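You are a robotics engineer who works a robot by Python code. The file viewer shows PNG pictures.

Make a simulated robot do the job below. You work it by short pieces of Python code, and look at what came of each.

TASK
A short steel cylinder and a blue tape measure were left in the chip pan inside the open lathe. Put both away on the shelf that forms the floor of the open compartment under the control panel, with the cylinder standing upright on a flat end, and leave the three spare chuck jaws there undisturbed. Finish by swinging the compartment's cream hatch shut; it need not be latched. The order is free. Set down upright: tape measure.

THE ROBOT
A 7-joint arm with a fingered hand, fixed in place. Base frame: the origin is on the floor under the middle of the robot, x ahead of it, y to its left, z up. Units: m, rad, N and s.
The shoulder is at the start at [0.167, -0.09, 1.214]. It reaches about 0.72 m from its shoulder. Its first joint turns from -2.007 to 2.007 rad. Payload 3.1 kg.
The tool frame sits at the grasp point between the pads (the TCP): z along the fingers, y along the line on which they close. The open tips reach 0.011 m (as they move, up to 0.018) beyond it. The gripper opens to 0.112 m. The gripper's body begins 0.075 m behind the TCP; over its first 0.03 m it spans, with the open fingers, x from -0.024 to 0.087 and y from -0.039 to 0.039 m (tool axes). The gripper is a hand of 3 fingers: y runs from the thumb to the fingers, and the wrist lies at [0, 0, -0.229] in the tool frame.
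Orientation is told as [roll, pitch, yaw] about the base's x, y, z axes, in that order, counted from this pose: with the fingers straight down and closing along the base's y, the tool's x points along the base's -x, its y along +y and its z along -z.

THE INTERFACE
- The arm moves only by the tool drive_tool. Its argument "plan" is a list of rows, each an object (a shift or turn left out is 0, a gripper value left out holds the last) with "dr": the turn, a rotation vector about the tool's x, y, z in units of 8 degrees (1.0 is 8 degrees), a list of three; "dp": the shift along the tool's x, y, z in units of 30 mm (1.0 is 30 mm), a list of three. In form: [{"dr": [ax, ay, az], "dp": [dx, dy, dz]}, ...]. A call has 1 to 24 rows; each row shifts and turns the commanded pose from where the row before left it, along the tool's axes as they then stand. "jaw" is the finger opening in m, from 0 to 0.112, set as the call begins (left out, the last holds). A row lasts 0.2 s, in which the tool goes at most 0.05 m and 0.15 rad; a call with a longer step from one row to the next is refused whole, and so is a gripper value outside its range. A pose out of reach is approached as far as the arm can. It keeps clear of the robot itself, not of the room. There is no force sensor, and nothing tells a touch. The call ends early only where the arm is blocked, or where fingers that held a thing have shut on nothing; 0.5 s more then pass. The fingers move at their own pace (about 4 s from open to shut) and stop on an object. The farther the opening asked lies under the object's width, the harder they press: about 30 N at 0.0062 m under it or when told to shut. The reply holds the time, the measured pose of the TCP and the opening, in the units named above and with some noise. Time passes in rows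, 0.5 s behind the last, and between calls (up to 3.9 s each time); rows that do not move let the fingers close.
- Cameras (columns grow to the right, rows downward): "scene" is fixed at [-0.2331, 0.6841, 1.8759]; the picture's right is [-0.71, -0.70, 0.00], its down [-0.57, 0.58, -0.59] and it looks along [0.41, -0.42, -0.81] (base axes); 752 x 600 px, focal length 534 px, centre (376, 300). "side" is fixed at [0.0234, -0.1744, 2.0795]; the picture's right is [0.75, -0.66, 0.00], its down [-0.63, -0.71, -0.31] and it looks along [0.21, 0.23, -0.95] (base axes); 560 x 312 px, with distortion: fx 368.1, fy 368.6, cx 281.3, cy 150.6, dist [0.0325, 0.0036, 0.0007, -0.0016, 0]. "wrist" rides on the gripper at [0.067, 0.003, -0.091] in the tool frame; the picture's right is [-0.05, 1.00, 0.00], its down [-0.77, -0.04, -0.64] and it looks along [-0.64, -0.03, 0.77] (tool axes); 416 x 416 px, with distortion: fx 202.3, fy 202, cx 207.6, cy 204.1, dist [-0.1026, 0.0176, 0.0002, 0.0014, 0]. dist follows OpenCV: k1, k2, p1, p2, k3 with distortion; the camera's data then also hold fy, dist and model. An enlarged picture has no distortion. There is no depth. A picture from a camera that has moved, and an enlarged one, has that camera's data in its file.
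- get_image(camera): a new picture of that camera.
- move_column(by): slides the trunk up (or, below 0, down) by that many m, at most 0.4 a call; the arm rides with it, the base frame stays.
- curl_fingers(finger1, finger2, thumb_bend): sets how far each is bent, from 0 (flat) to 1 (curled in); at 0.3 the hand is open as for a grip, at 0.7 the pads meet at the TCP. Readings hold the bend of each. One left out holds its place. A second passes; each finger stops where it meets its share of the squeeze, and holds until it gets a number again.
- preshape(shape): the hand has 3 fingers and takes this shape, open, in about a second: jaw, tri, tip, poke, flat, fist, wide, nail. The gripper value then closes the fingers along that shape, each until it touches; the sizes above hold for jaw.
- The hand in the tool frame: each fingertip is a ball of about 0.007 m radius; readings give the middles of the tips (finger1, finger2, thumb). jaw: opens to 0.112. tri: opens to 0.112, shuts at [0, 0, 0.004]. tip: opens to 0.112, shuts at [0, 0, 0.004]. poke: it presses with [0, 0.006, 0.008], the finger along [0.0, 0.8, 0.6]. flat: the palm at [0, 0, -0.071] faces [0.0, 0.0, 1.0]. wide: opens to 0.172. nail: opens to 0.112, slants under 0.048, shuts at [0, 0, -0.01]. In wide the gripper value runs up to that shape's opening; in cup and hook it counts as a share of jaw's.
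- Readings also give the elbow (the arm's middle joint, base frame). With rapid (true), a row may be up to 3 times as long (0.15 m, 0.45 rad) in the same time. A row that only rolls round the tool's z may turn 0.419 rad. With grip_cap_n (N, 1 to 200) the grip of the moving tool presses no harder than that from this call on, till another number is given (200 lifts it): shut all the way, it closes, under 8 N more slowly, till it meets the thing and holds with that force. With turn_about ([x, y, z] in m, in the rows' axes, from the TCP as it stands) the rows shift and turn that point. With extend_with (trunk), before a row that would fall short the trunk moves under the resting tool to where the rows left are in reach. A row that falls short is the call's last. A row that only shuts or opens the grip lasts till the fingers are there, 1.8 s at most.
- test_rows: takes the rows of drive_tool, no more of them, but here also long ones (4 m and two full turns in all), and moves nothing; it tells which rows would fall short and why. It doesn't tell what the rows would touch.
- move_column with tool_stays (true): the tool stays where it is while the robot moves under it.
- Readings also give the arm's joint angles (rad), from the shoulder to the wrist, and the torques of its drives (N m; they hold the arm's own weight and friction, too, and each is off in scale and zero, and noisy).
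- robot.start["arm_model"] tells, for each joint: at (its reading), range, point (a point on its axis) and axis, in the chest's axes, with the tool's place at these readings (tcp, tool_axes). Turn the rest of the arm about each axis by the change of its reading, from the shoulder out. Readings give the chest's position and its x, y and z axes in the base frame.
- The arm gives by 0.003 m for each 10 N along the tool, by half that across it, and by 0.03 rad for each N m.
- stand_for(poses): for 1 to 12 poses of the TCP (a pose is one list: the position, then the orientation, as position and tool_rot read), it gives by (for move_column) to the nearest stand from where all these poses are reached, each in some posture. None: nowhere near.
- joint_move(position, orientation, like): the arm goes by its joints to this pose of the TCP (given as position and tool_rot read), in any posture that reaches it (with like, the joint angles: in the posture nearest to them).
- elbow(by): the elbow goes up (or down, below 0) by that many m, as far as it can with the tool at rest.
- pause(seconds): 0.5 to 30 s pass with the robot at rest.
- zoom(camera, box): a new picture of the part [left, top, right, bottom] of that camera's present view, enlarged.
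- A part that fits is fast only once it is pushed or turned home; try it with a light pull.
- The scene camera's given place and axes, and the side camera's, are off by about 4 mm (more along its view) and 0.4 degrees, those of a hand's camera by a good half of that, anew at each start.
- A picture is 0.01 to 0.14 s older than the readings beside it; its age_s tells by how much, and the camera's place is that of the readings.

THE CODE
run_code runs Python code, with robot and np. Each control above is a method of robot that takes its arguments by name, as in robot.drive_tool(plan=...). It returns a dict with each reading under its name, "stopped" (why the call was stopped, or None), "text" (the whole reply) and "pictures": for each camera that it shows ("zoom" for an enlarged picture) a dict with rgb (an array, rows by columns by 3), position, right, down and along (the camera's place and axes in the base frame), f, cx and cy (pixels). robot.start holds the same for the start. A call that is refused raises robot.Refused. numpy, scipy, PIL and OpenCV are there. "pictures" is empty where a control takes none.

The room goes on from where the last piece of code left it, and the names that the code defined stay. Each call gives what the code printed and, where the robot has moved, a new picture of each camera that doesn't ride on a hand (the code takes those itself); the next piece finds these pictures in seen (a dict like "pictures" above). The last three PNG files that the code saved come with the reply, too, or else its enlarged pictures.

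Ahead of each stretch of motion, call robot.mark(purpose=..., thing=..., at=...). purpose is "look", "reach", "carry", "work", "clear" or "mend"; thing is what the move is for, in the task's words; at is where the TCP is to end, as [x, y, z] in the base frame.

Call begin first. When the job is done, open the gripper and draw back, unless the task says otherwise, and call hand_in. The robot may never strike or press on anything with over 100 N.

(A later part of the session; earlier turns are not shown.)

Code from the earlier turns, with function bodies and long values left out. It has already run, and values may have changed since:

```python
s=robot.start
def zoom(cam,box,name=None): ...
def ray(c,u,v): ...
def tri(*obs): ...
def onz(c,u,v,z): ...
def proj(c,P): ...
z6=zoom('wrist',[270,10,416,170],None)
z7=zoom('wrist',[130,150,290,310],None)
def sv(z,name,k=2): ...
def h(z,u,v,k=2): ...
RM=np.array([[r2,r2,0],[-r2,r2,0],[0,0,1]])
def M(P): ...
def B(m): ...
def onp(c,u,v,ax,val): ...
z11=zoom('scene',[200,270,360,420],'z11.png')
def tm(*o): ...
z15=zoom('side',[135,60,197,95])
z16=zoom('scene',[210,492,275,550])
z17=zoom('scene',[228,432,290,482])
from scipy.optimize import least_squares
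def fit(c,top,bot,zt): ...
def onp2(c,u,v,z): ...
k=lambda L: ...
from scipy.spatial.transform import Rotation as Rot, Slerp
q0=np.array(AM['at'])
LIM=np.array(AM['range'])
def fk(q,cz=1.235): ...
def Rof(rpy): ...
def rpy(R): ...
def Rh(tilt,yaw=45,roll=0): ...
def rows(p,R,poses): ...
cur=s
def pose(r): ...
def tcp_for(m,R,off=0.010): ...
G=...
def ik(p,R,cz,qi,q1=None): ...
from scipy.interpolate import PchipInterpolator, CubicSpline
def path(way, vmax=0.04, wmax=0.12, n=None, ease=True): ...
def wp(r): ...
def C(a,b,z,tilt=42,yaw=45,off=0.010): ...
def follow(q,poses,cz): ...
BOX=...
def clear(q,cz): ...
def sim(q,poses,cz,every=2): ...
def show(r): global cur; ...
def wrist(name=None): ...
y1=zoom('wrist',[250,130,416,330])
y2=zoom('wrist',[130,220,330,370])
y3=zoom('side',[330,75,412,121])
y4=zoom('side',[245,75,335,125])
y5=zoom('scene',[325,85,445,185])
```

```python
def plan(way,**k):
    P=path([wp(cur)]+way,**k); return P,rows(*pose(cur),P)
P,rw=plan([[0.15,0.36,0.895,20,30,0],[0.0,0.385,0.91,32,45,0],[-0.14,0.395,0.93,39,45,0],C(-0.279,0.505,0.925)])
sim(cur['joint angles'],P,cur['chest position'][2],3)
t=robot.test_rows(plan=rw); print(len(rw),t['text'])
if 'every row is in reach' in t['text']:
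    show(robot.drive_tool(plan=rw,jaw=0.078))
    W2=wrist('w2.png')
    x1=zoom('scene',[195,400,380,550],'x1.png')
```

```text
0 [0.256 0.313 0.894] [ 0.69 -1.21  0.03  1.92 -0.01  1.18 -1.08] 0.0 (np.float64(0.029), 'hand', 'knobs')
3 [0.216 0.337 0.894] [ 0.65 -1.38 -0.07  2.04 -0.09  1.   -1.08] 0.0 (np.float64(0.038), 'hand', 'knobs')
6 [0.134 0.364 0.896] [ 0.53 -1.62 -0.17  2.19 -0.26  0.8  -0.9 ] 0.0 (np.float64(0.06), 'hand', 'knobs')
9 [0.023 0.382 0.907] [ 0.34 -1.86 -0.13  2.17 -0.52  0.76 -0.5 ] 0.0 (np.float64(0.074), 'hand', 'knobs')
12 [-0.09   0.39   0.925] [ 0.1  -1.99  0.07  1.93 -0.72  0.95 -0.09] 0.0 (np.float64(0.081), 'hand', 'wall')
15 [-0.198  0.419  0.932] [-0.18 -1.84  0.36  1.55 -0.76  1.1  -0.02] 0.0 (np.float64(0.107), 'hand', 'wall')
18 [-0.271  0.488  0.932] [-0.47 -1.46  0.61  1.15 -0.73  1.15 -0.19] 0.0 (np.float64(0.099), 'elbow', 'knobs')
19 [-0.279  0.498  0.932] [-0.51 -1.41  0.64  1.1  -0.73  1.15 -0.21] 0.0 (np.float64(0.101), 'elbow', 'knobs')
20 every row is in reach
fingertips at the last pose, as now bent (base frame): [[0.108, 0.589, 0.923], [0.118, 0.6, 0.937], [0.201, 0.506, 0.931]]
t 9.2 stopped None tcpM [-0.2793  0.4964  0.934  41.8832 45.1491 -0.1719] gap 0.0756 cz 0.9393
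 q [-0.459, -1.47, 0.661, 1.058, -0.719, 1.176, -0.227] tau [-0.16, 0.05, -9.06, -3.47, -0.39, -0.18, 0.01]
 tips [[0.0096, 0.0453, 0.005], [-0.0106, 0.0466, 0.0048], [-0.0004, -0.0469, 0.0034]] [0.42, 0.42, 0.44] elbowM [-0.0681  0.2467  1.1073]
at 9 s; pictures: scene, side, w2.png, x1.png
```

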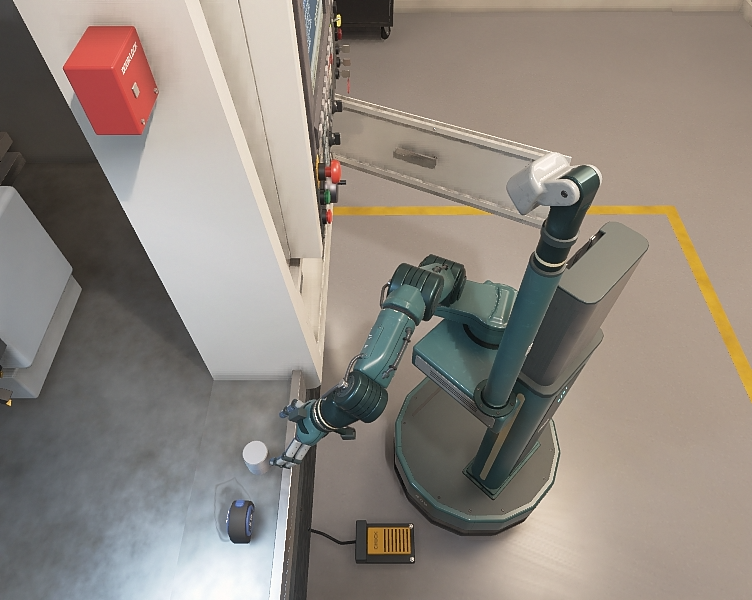

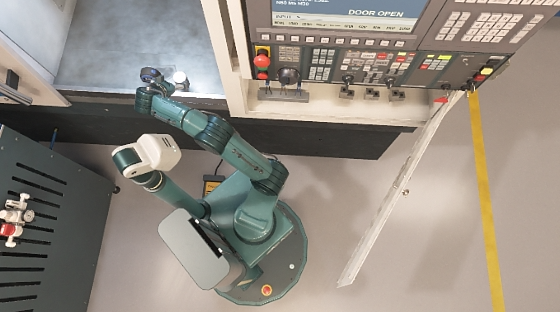

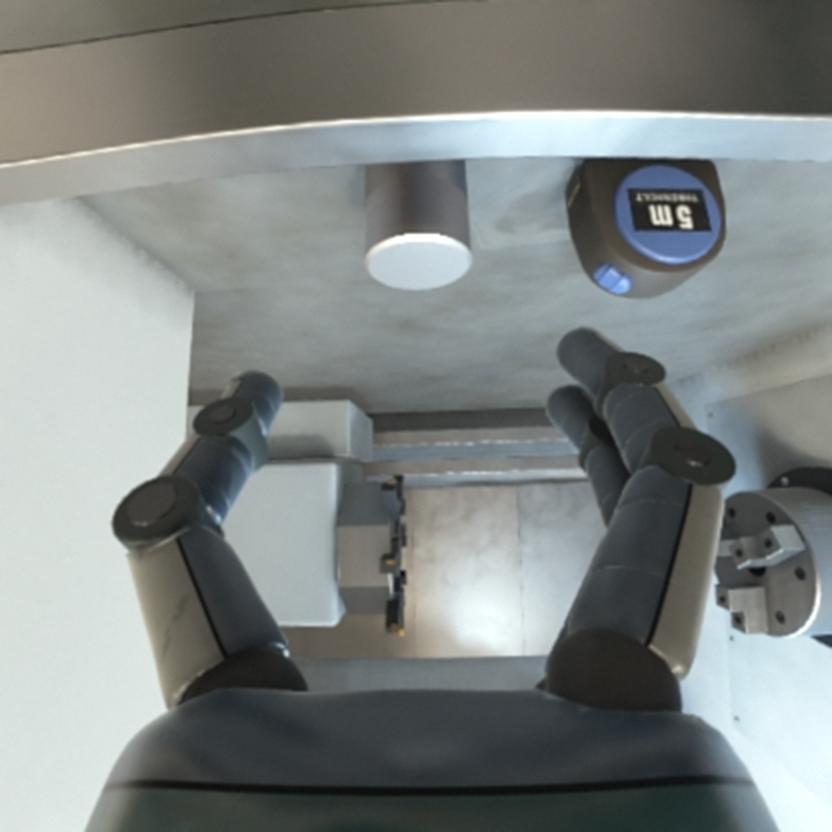

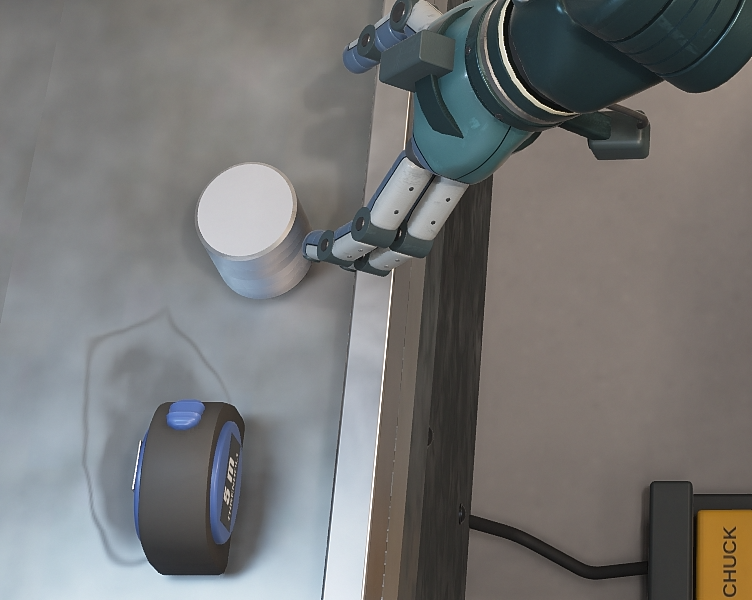

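```python
x2=zoom('wrist',[165,55,255,150]); sv(x2,'x2.png')
x3=zoom('wrist',[275,55,375,155]); sv(x3,'x3.png')
x4=zoom('side',[125,55,225,115]); sv(x4,'x4.png')
```

```text
at 9 s; pictures: x2.png, x3.png, x4.png
```

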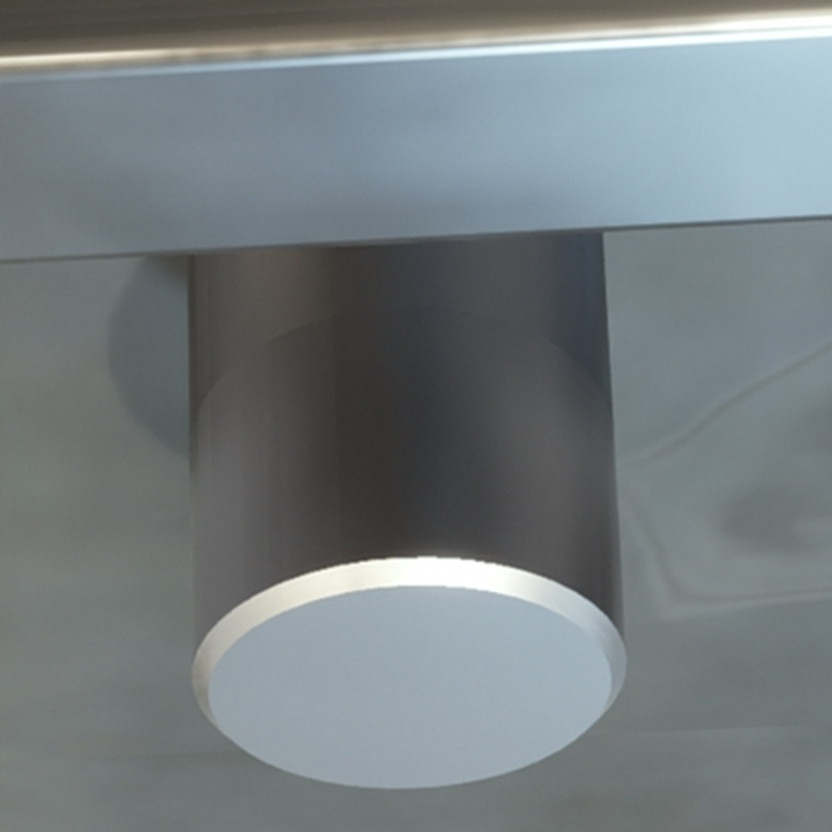

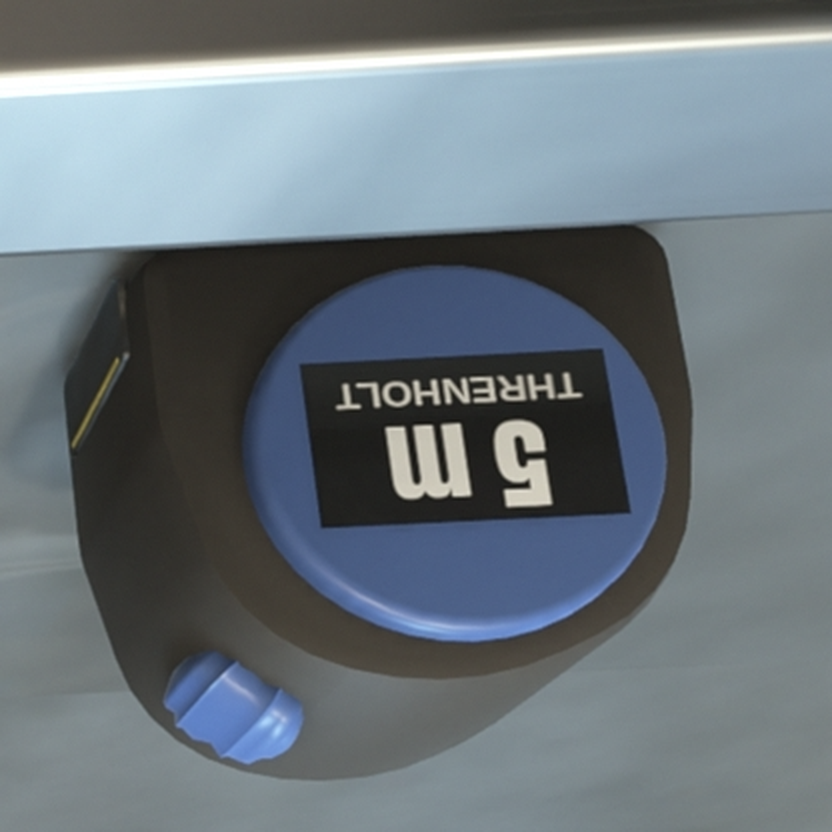

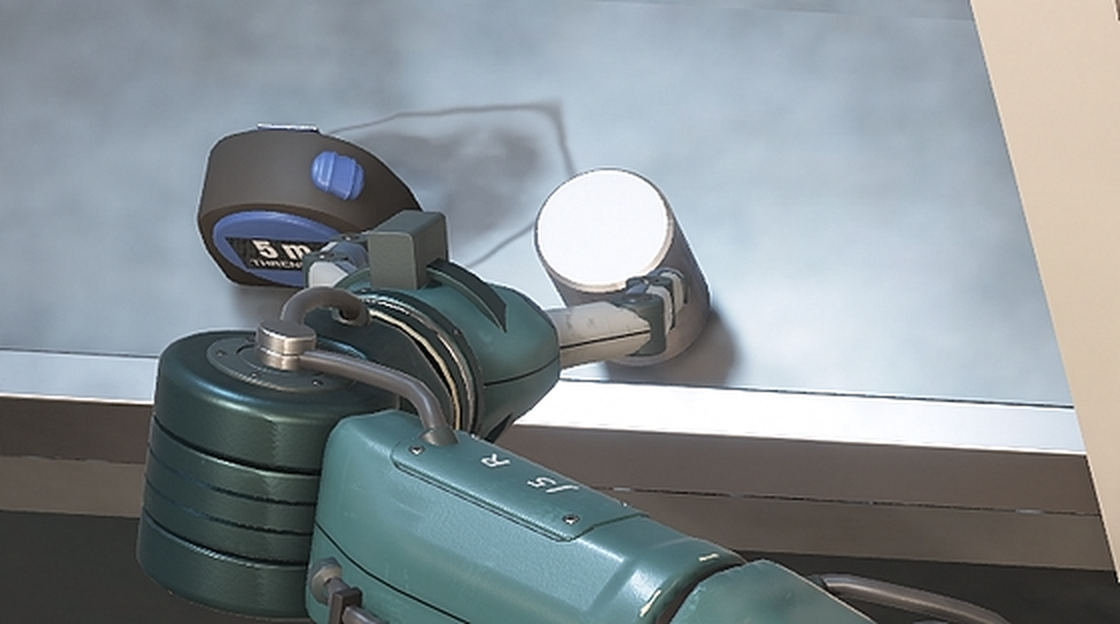

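```python
print('cyl top',tm((z17,326,246),h(z15,793,299),h(x2,410,697)))
def circ(c,pts,z):
    Q=np.array([onp2(*h(c,u,v),z)[:2] for u,v in pts])
    f=least_squares(lambda x:np.linalg.norm(Q-x[:2],axis=1)-x[2],[*Q.mean(0),0.025]); return f.x.round(4),np.abs(f.fun).max().round(4)
for z in (0.858,0.862,0.866):
    print(z,circ(x2,[(208,694),(612,677),(410,586),(408,789)],z),circ(x2,[(192,680),(627,660),(410,556),(270,588),(550,582)],z-0.002))
for nm,o in {'label TL':((z16,440,401),h(z15,146,315),h(x3,630,513)),'label TR':((z16,469,167),h(z15,329,325),h(x3,322,528)),'label BL':((z16,463,425),h(z15,182,368),h(x3,603,349)),'label BR':((z16,491,201),h(z15,362,377),h(x3,300,365))}.items(): print(nm,tm(*o))
for u,v in [(143,268),(160,420),(200,545),(270,630),(350,667),(440,678),(540,662),(630,612),(685,530),(692,400),(665,250),(630,226)]: print('profile',onp(*h(x3,u,v),1,0.555))
print('hook',onp(*h(x3,122,282),1,0.558),onp(*h(x3,128,356),1,0.558))
for z in (0.855,0.86,0.865): print('rail',onp(*h(x2,410,241),2,z),onp(*h(x2,410,48),2,z))
```

```text
cyl top (array([-0.2789,  0.5539,  0.865 ]), [0.0024, 0.0021, 0.0008])
0.858 (array([-0.2788,  0.5694,  0.0243]), np.float64(0.0)) (array([-0.2788,  0.5693,  0.0262]), np.float64(0.0003))
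0.862 (array([-0.2789,  0.5619,  0.0233]), np.float64(0.0)) (array([-0.2789,  0.562 ,  0.0251]), np.float64(0.0003))
0.866 (array([-0.279 ,  0.5545,  0.0223]), np.float64(0.0)) (array([-0.279 ,  0.5546,  0.0241]), np.float64(0.0003))
label TL (array([-0.4178,  0.5505,  0.8508]), [0.0032, 0.0008, 0.0025])
label TR (array([-0.3789,  0.5498,  0.8516]), [0.0027, 0.001, 0.0018])
label BL (array([-0.4175,  0.5503,  0.8285]), [0.0026, 0.0007, 0.0022])
label BR (array([-0.3791,  0.5502,  0.8288]), [0.0026, 0.0008, 0.0019])
profile [-0.3611  0.555   0.8112]
profile [-0.3612  0.555   0.8334]
profile [-0.3645  0.555   0.8513]
profile [-0.372   0.555   0.8634]
profile [-0.3813  0.555   0.8689]
profile [-0.3922  0.555   0.8709]
profile [-0.4047  0.555   0.8693]
profile [-0.4166  0.555   0.8632]
profile [-0.425   0.555   0.8524]
profile [-0.4286  0.555   0.8344]
profile [-0.4284  0.555   0.8127]
profile [-0.4245  0.555   0.8089]
hook [-0.3595  0.558   0.8105] [-0.3593  0.558   0.8216]
rail [-0.2809  0.5016  0.855 ] [-0.2814  0.4845  0.855 ]
rail [-0.2809  0.4959  0.86  ] [-0.2814  0.4796  0.86  ]
rail [-0.2809  0.4902  0.865 ] [-0.2814  0.4747  0.865 ]
at 9 s; pictures: none, as the robot has not moved
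```

```python
def C(a,b,z,tilt=42,yaw=45,off=0.004): return list(tcp_for([a,b,z],Rh(tilt,yaw),off)@RM)+[tilt,yaw,0]
def at(c): return [round(float(x),4) for x in B(c[:3])]
g=C(-0.279,0.558,0.843)
robot.mark(purpose='reach',thing='steel cylinder',at=at(g))
P,rw=plan([g],vmax=0.028)
show(robot.drive_tool(plan=rw))
if cur['stopped'] is None and np.linalg.norm(np.array(wp(cur)[:3])-g[:3])<0.004:
    show(robot.drive_tool(plan=[{'dp':[0,0,0]}],jaw=0.0))
W3=wrist('w3.png')
x1=zoom('scene',[215,410,340,510],'x1.png')
```

```text
t 10.8 stopped None tcpM [-0.279   0.5556  0.8456 42.227  44.748   0.2292] gap 0.0757 cz 0.9393
 q [-0.449, -1.356, 0.888, 1.03, -0.785, 0.944, -0.162] tau [0.1, 0.09, -9.95, -3.7, -0.42, -0.23, 0.07]
 tips [[0.0096, 0.0453, 0.005], [-0.0106, 0.0466, 0.0048], [-0.0004, -0.0469, 0.0034]] [0.42, 0.42, 0.44] elbowM [-0.0842  0.2812  1.0608]
t 13.9 stopped None tcpM [-0.279   0.5557  0.8454 42.0551 44.748   0.2865] gap 0.0428 cz 0.9392
 q [-0.449, -1.356, 0.888, 1.03, -0.782, 0.944, -0.164] tau [-1.01, 0.21, -11.51, -5.16, -0.77, -0.43, -0.04]
 tips [[0.0099, 0.0273, 0.0034], [-0.0088, 0.0291, 0.0039], [0.0, -0.0283, 0.0023]] [0.55, 0.54, 0.55] elbowM [-0.0842  0.2812  1.0608]
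at 14 s; pictures: scene, side, w3.png, x1.png
```

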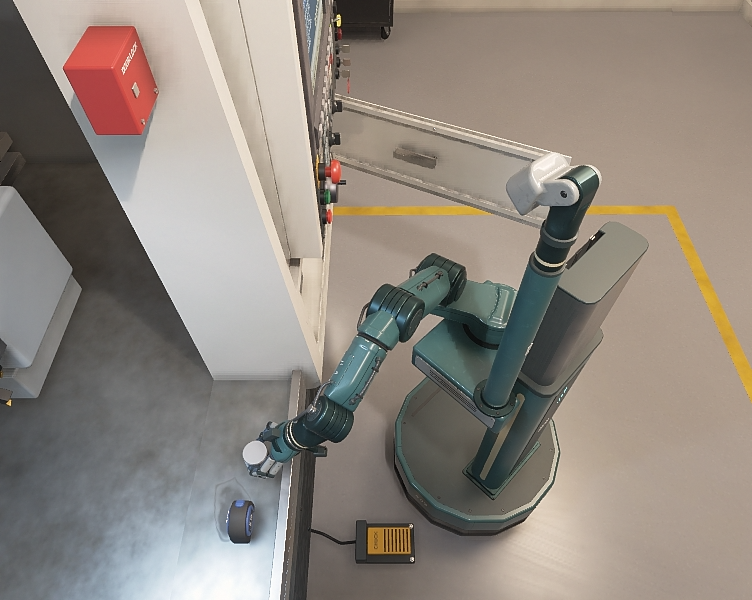

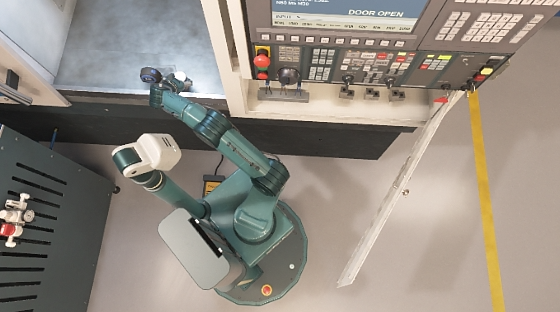

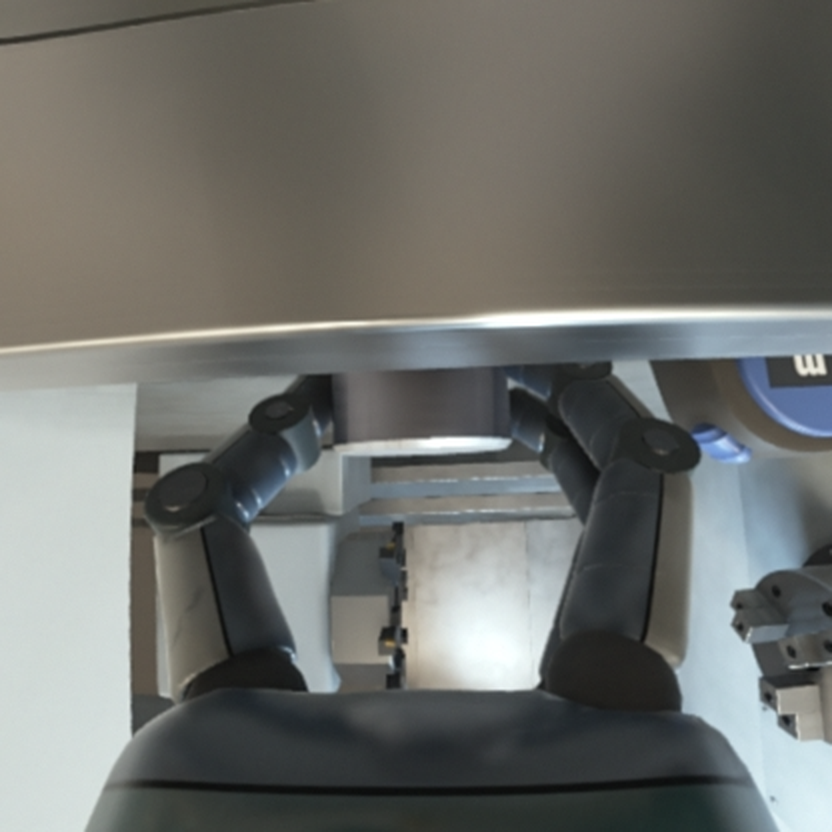

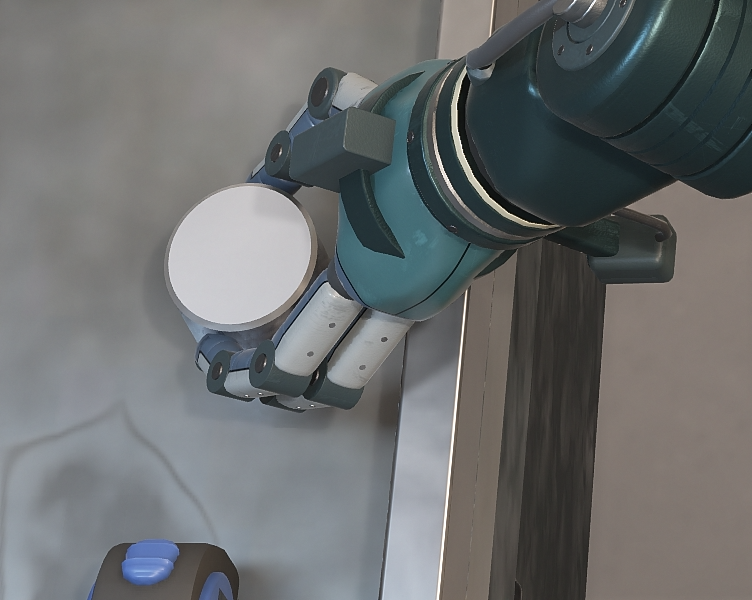

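```python
print('now',onp(x1,238,254,2,0.864),'before',onp(z17,326,246,2,0.864))
x2=zoom('wrist',[140,170,280,250]); sv(x2,'x2.png')
x5=zoom('scene',[232,430,297,485]); sv(x5,'x5.png',1)
x4=zoom('side',[150,58,215,98]); sv(x4,'x4.png')
p_,R_=pose(cur)
tips=[p_+R_@t for t in np.array(cur['fingertips'])]
print([M(t) for t in tips]); print(proj(x5,tips),proj(x4,tips)*2)
```

```text
now [-0.2799  0.553   0.864 ] before [-0.2802  0.5523  0.864 ]
[array([-0.3063,  0.5507,  0.8363]), array([-0.308 ,  0.5649,  0.8485]), array([-0.2507,  0.5572,  0.8436])]
[[289.20717184 443.06451309]
 [195.12501318 430.68229015]
 [284.86756707 127.83071176]] [[418.01032869 364.2798944 ]
 [405.72742132 286.67148996]
 [642.71265729 337.58833228]]
at 14 s; pictures: x2.png, x5.png, x4.png
```

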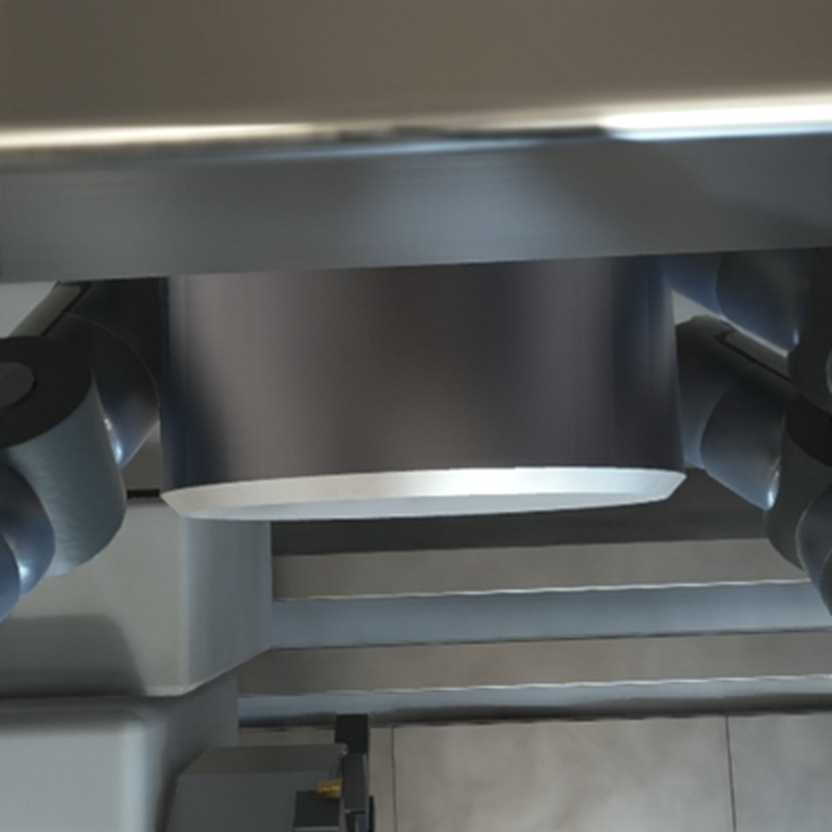

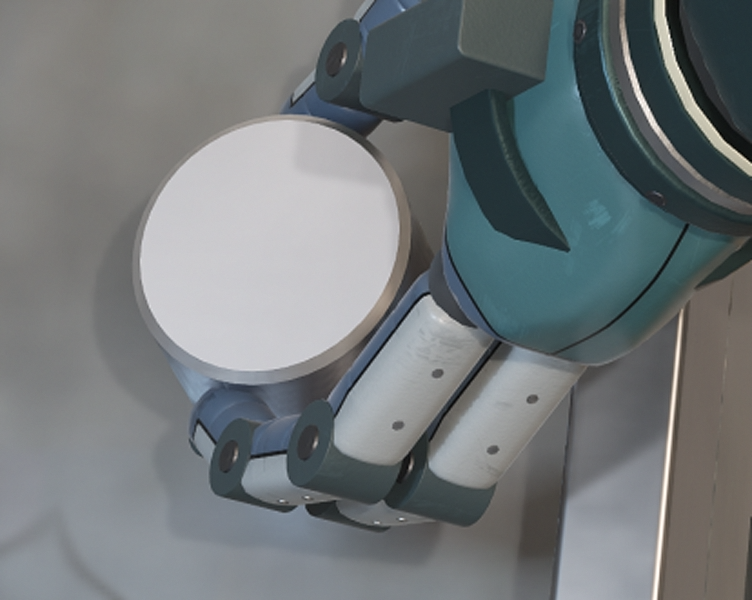

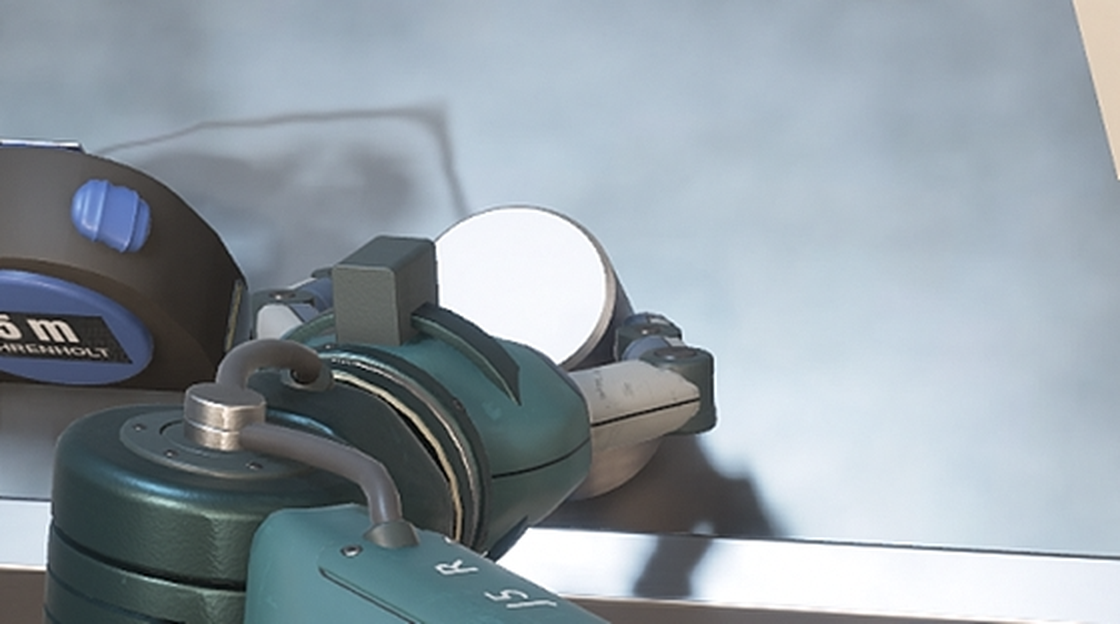

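```python
def cylaxis(c,l,r_,rad=0.025):
    o,d1=ray(*h(c,*l));_,d2=ray(*h(c,*r_))
    ang=np.arccos(d1@d2)/2; m=(d1+d2)/np.linalg.norm(d1+d2)
    return M(o+m*rad/np.sin(ang))
print(cylaxis(x2,(161,495),(686,474)))
graspC=wp(cur); xg=x2
robot.mark(purpose='carry',thing='steel cylinder',at=at(C(0.278,0.518,0.844)))
P,rw=plan([C(-0.277,0.553,0.925)],vmax=0.025)
show(robot.drive_tool(plan=rw))
W4=wrist('w4.png')
x2=zoom('wrist',[140,170,280,250]); sv(x2,'x2.png')
```

```text
[-0.2792  0.5603  0.8598]
t 15.5 stopped None tcpM [-0.2765  0.5485  0.9287 42.0551 44.748   0.1719] gap 0.0426 cz 0.94
 q [-0.545, -1.258, 0.717, 0.976, -0.689, 1.112, -0.34] tau [-0.52, 0.2, -14.01, -6.75, -1.5, -0.69, 0.01]
 tips [[0.0099, 0.0273, 0.0034], [-0.0088, 0.0291, 0.0039], [0.0, -0.0283, 0.0023]] [0.55, 0.54, 0.55] elbowM [-0.0781  0.273   1.097 ]
at 15 s; pictures: scene, side, w4.png, x2.png
```

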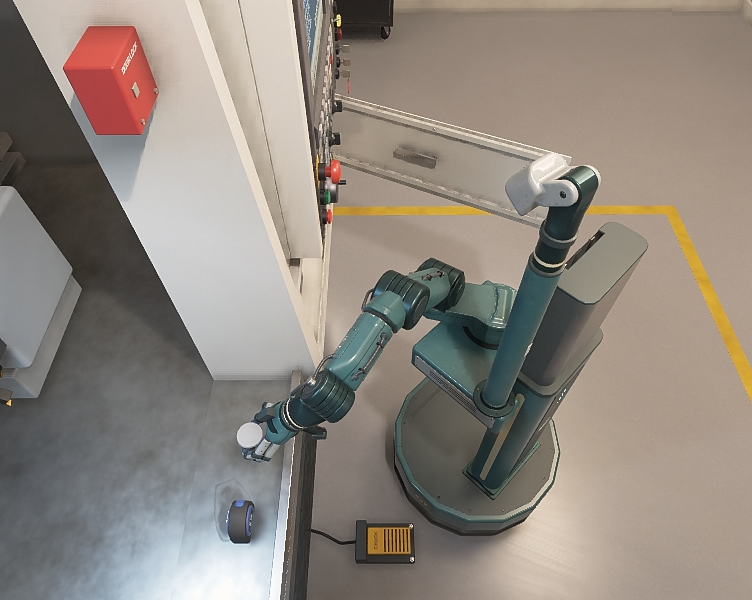

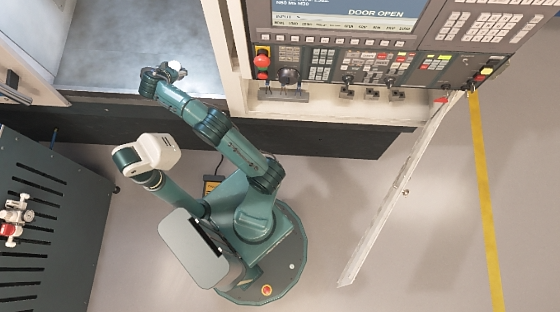

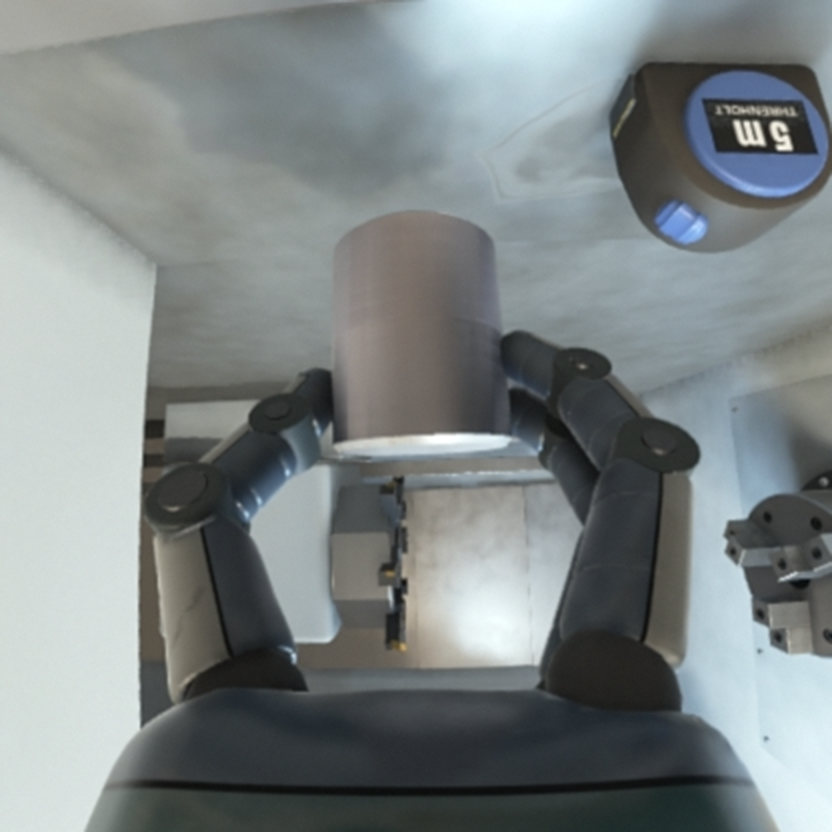

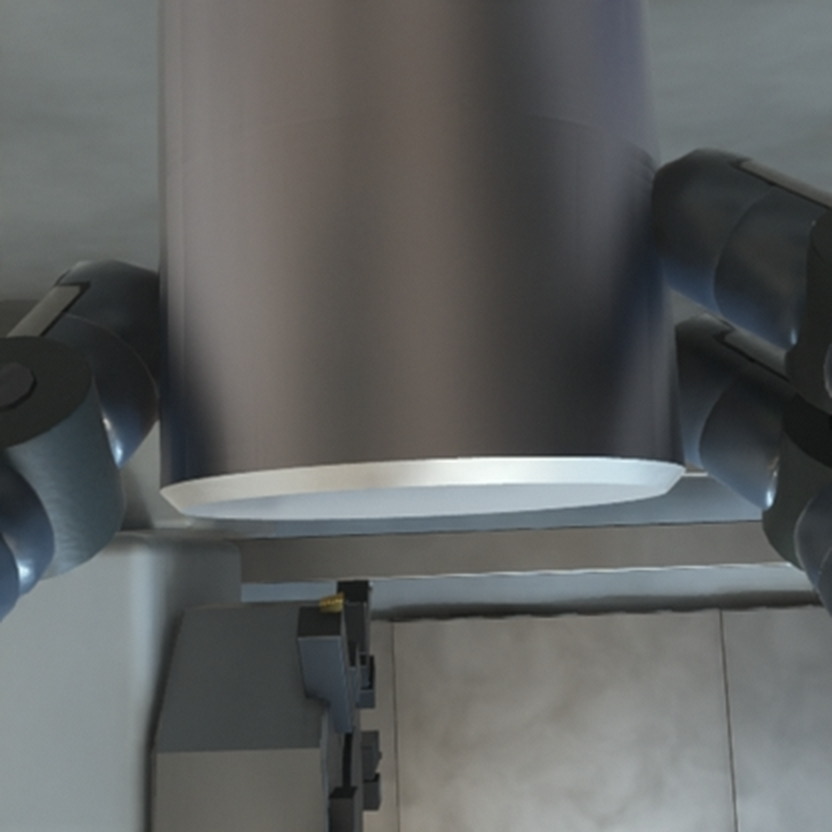

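```python
x6=zoom('wrist',[295,20,416,135]); sv(x6,'x6.png')
P,rw=plan([C(-0.235,0.445,0.925),C(-0.12,0.385,0.91),C(0.05,0.385,0.89),C(0.22,0.425,0.88),C(0.277,0.514,0.866)],vmax=0.033)
sim(cur['joint angles'],P,cur['chest position'][2],3)
t=robot.test_rows(plan=rw); print(len(rw),t['text'])
if 'every row is in reach' in t['text']:
    show(robot.drive_tool(plan=rw))
    W5=wrist('w5.png')
    x4=zoom('side',[280,70,380,130]); sv(x4,'x4.png')
```

```text
0 [-0.275  0.538  0.929] [-0.54 -1.29  0.71  1.   -0.7   1.12 -0.31] 0.0 (np.float64(0.087), 'cam', 'rail')
3 [-0.246  0.458  0.928] [-0.31 -1.67  0.55  1.28 -0.76  1.13 -0.1 ] 0.0 (np.float64(0.102), 'elbow', 'knobs')
6 [-0.174  0.397  0.921] [-0.04 -2.01  0.32  1.67 -0.82  1.06  0.08] 0.0 (np.float64(0.108), 'hand', 'wall')
9 [-0.081  0.382  0.908] [ 0.22 -2.15  0.1   2.03 -0.9   0.88  0.12] 0.0 (np.float64(0.096), 'hand', 'wall')
12 [0.014 0.382 0.896] [ 0.45 -2.09 -0.09  2.31 -1.    0.64  0.03] 0.0 (np.float64(0.1), 'hand', 'wall')
15 [0.11  0.388 0.89 ] [ 0.63 -1.81 -0.19  2.45 -0.96  0.32 -0.34] 0.0 (np.float64(0.119), 'hand', 'panel')
18 [0.202 0.414 0.885] [ 0.83 -1.53 -0.01  2.28  0.39  0.15 -2.02] 0.0 (np.float64(0.102), 'hand', 'panel')
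21 [0.265 0.482 0.873] [ 0.87 -1.38  0.33  1.89  0.71  0.28 -2.46] 0.0 (np.float64(0.059), 'hand', 'panel')
23 [0.277 0.511 0.869] [ 0.79 -1.29  0.41  1.77  0.68  0.31 -2.44] 0.0 (np.float64(0.04), 'hand', 'panel')
24 every row is in reach
fingertips at the last pose, as now bent (base frame): [[0.538, 0.185, 0.86], [0.547, 0.196, 0.874], [0.582, 0.15, 0.868]]
t 20.9 stopped None tcpM [ 0.276   0.5148  0.8706 42.1697 45.2637 -0.2292] gap 0.0425 cz 0.9396
 q [0.77, -1.269, 0.401, 1.773, 0.663, 0.312, -2.428] tau [0.04, -0.11, -11.67, -6.87, 0.5, -1.36, 0.03]
 tips [[0.0099, 0.0273, 0.0034], [-0.0088, 0.0291, 0.0039], [0.0, -0.0283, 0.0023]] [0.55, 0.54, 0.55] elbowM [0.2173 0.1592 1.1429]
at 21 s; pictures: scene, side, x6.png, w5.png, x4.png
```

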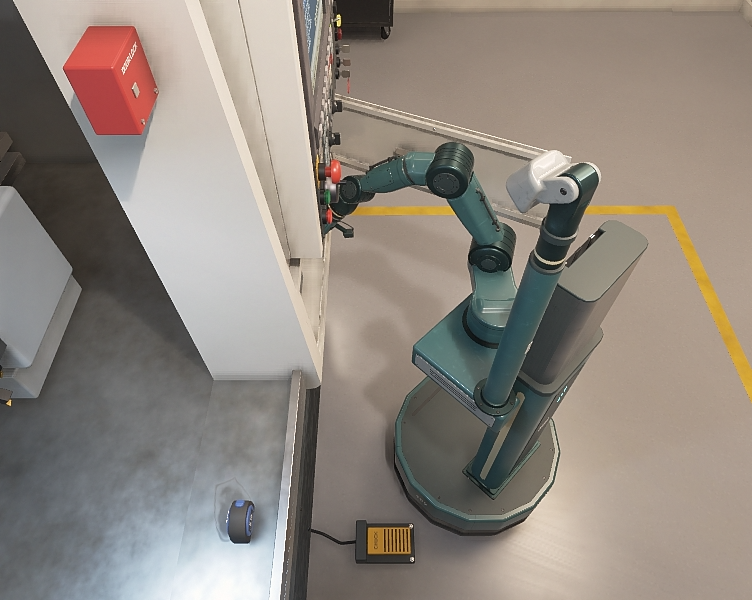

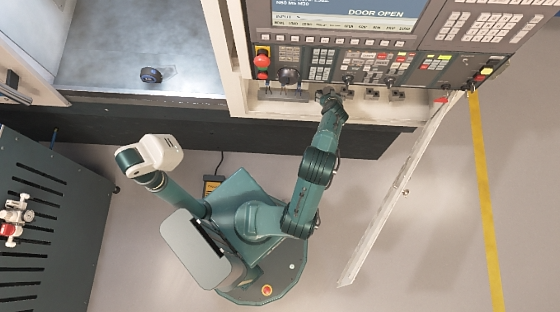

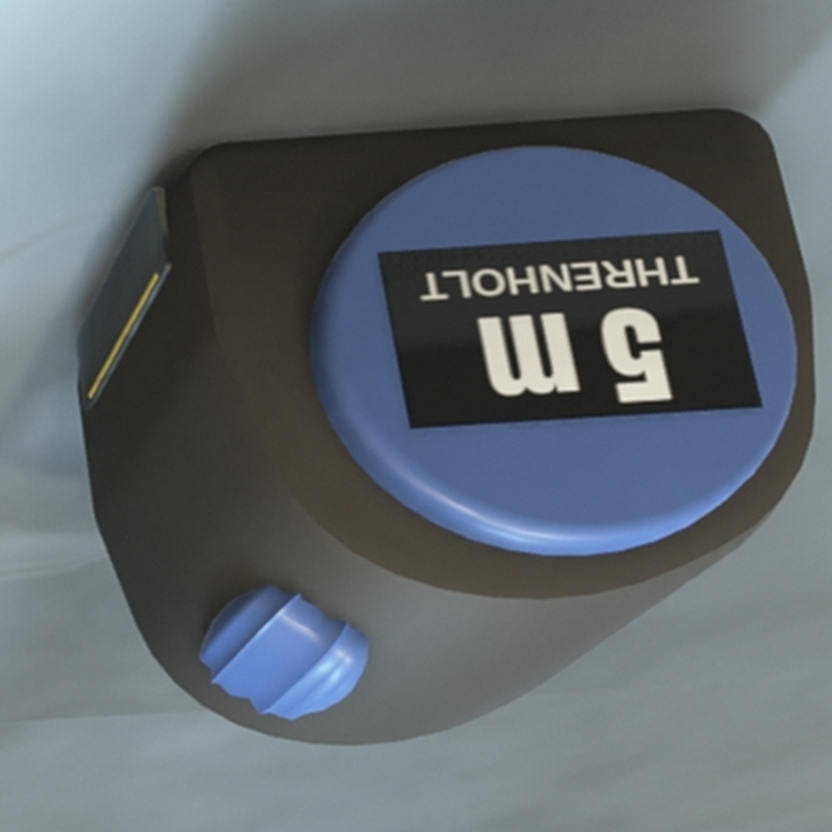

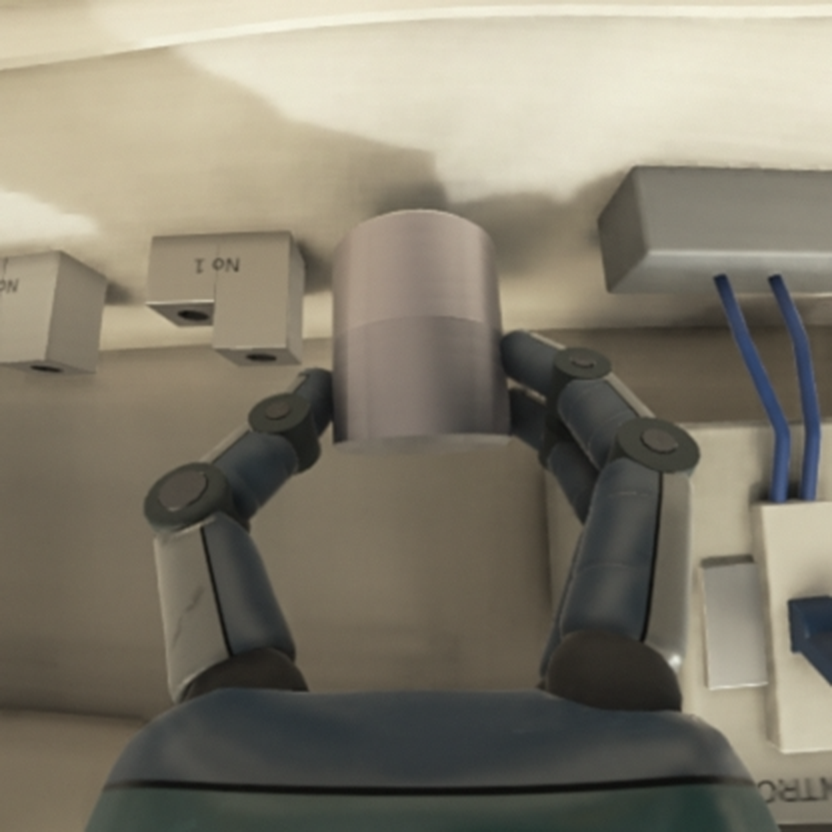

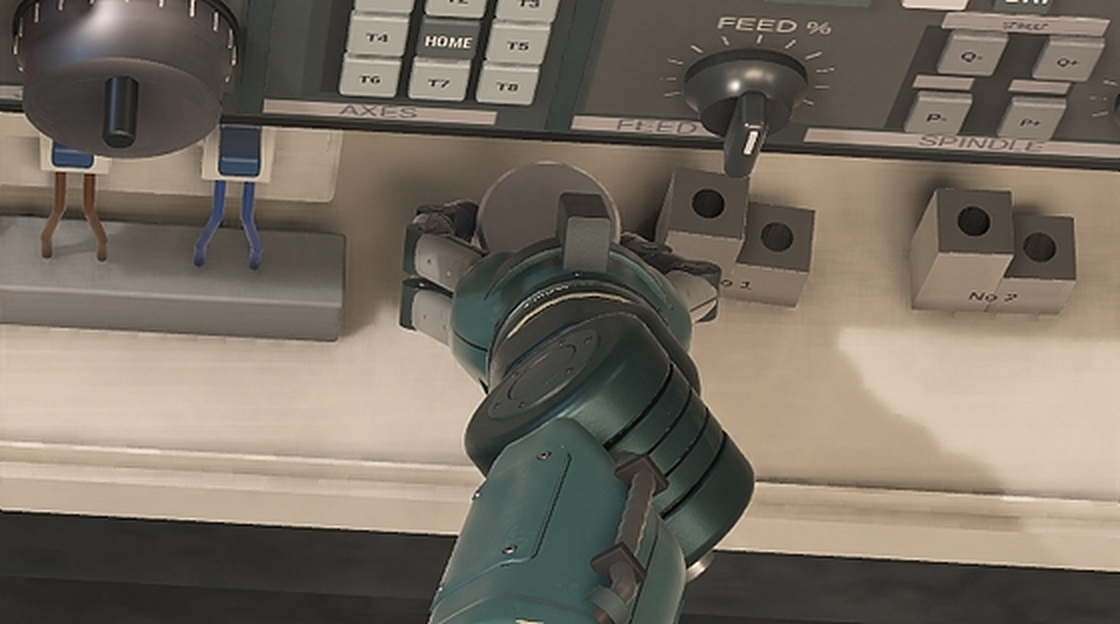

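```python
x7=zoom('wrist',[60,80,260,240]); sv(x7,'x7.png',3)
x8=zoom('wrist',[0,0,200,80]); sv(x8,'x8.png',2)
print('jaw1 bFL',tm(h(z7,643,103),h(y2,636,267),h(W5,290,231)))
print('jaw1 bFR',tm(h(z7,563,161),h(y2,524,314),h(W5,152,237)))
print('jaw2 bFL',tm(h(z7,511,209),h(y2,453,353),h(W5,60,251)))
print('duct bFR',tm(h(z6,97,660),h(W5,636,166)))
print('duct tBR',tm(h(z6,140,714),h(y1,559,451),h(W5,607,292)))
print('tape label',tm(h(x3,630,513),h(x6,762,406),(z16,440,401),h(z15,146,315)),tm(h(x3,630,513),h(x6,762,406)),tm(h(x3,300,365),h(x6,378,253)))
```

```text
jaw1 bFL (array([0.3227, 0.5401, 0.8043]), [0.0007, 0.0011, 0.0012])
jaw1 bFR (array([0.3768, 0.5368, 0.8033]), [0.0006, 0.0008, 0.0006])
jaw2 bFL (array([0.4193, 0.5384, 0.8039]), [0.0001, 0.0006, 0.0007])
duct bFR (array([0.208 , 0.5101, 0.8054]), [0.0012, 0.0012])
duct tBR (array([0.2092, 0.5365, 0.8352]), [0.0005, 0.001, 0.0011])
tape label (array([-0.4178,  0.5507,  0.8507]), [0.0023, 0.0006, 0.0034, 0.0006]) (array([-0.4113,  0.5462,  0.8552]), [0.0001, 0.0001]) (array([-0.375 ,  0.5466,  0.8332]), [0.0002, 0.0002])
at 21 s; pictures: x7.png, x8.png
```

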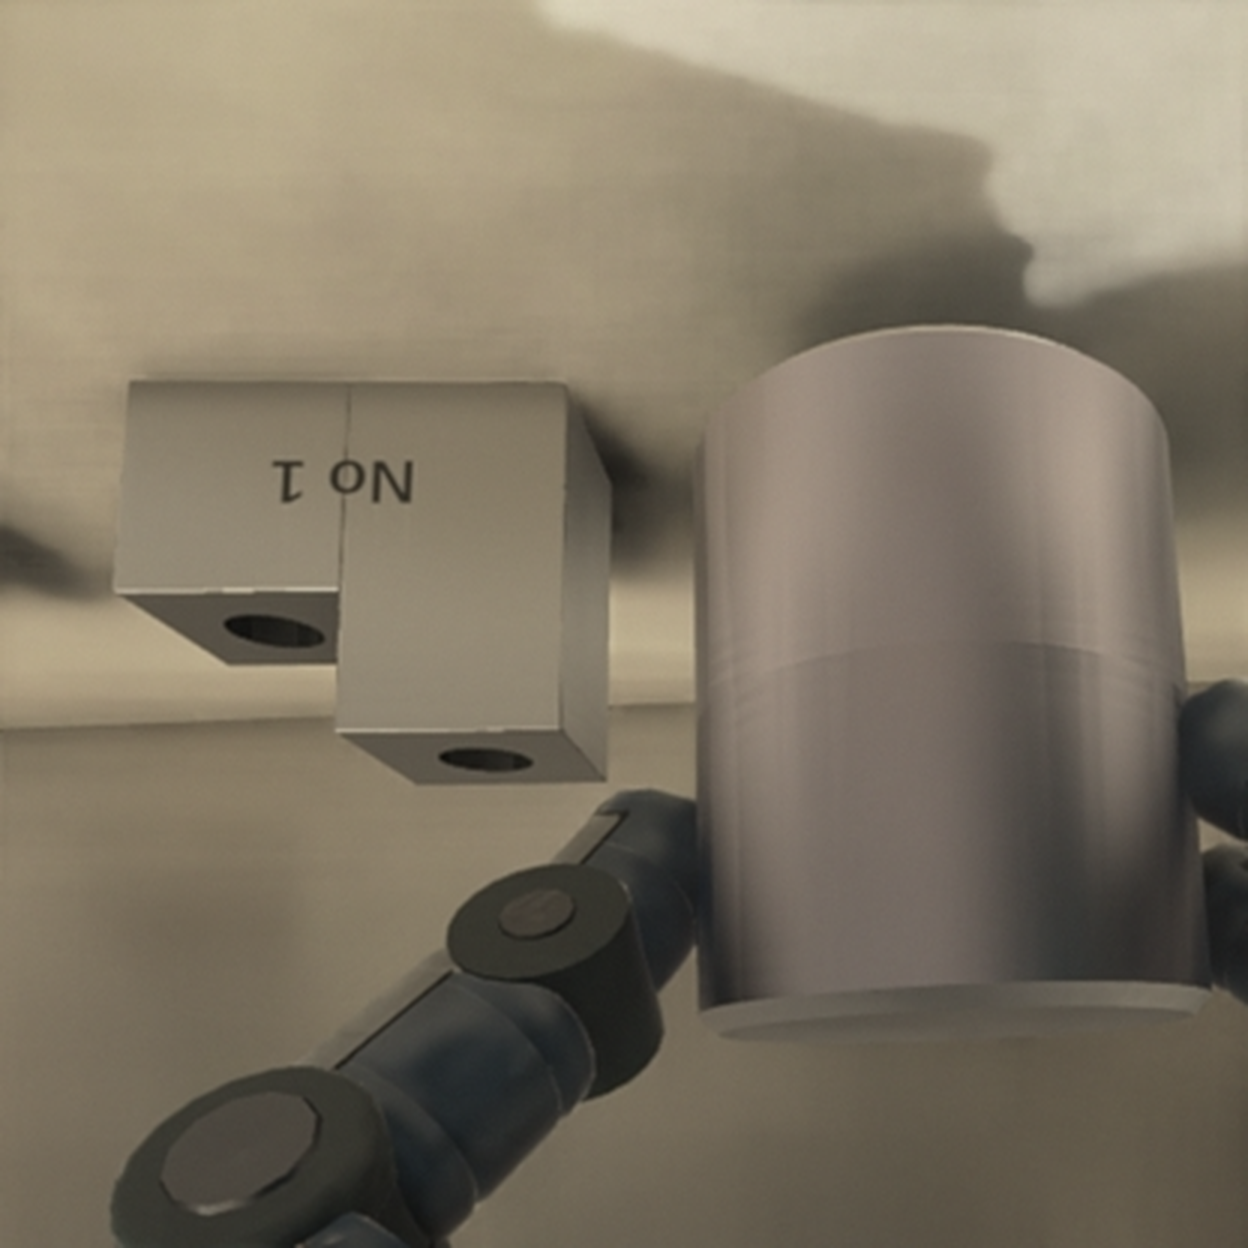

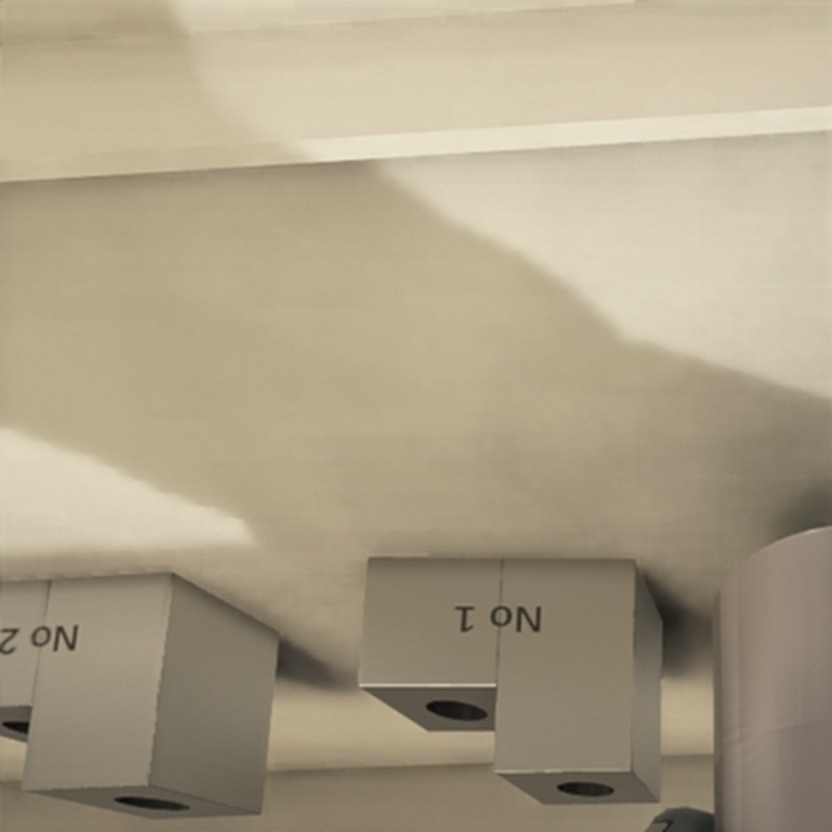

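```python
def axpt(c,l,r_,k,rad=0.025):
    o,d1=ray(*h(c,*l,k));_,d2=ray(*h(c,*r_,k))
    ang=np.arccos(d1@d2)/2; m=(d1+d2)/np.linalg.norm(d1+d2)
    return M(o+m*rad/np.sin(ang))
top=axpt(x7,(699,1012),(1213,991),3); low=axpt(x7,(694,470),(1169,450),3); print(top,low)
print('near bottom',onp(*h(x7,940,329,3),1,low[1]-0.025),'near top',onp(*h(x7,960,985,3),1,top[1]-0.025))
def edge(obs):
    A=[];b=[]
    for o_ in obs:
        o,d=ray(*o_);o=o@RM;d=d@RM;n=np.array([d[2],-d[1]]);n/=np.linalg.norm(n);A.append(n);b.append(n@o[1:])
    x=np.linalg.lstsq(np.array(A),np.array(b),rcond=None)[0]; return x.round(4),(np.array(A)@x-b).round(4)
print('lip inner top',edge([h(x8,400,158),h(y2,430,253),h(z7,400,152)]))
print('lip inner top + side',edge([h(x8,400,158),h(y2,430,253),h(z7,400,152),h(y3,600,577),(z11,535,150)]))
```

```text
[0.2744 0.5202 0.8849] [0.2752 0.5204 0.8269]
near bottom [0.2736 0.4954 0.8292] near top [0.2737 0.4952 0.8853]
lip inner top (array([0.4595, 0.8156]), array([-0.0007,  0.0003,  0.0004]))
lip inner top + side (array([0.4535, 0.823 ]), array([ 0.    , -0.0012,  0.0031, -0.    , -0.002 ]))
at 21 s; pictures: none, as the robot has not moved
```

```python
tgt=wp(cur); tgt=[0.275,0.515,tgt[2]-0.025,42,45,0]
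P,rw=plan([tgt],vmax=0.009)
show(robot.drive_tool(plan=rw))
x9=zoom('wrist',[60,80,260,240]); sv(x9,'x9.png',3)
```

```text
t 22.1 stopped None tcpM [ 0.2765  0.5164  0.8455 41.9405 44.9772 -0.1146] gap 0.0425 cz 0.9396
 q [0.841, -1.351, 0.489, 1.747, 0.778, 0.262, -2.541] tau [0.1, 0.2, -11.27, -6.11, 0.3, -0.81, -0.04]
 tips [[0.0099, 0.0273, 0.0034], [-0.0088, 0.0291, 0.0039], [0.0, -0.0283, 0.0023]] [0.55, 0.54, 0.55] elbowM [0.2207 0.1699 1.1328]
at 22 s; pictures: scene, side, x9.png
```

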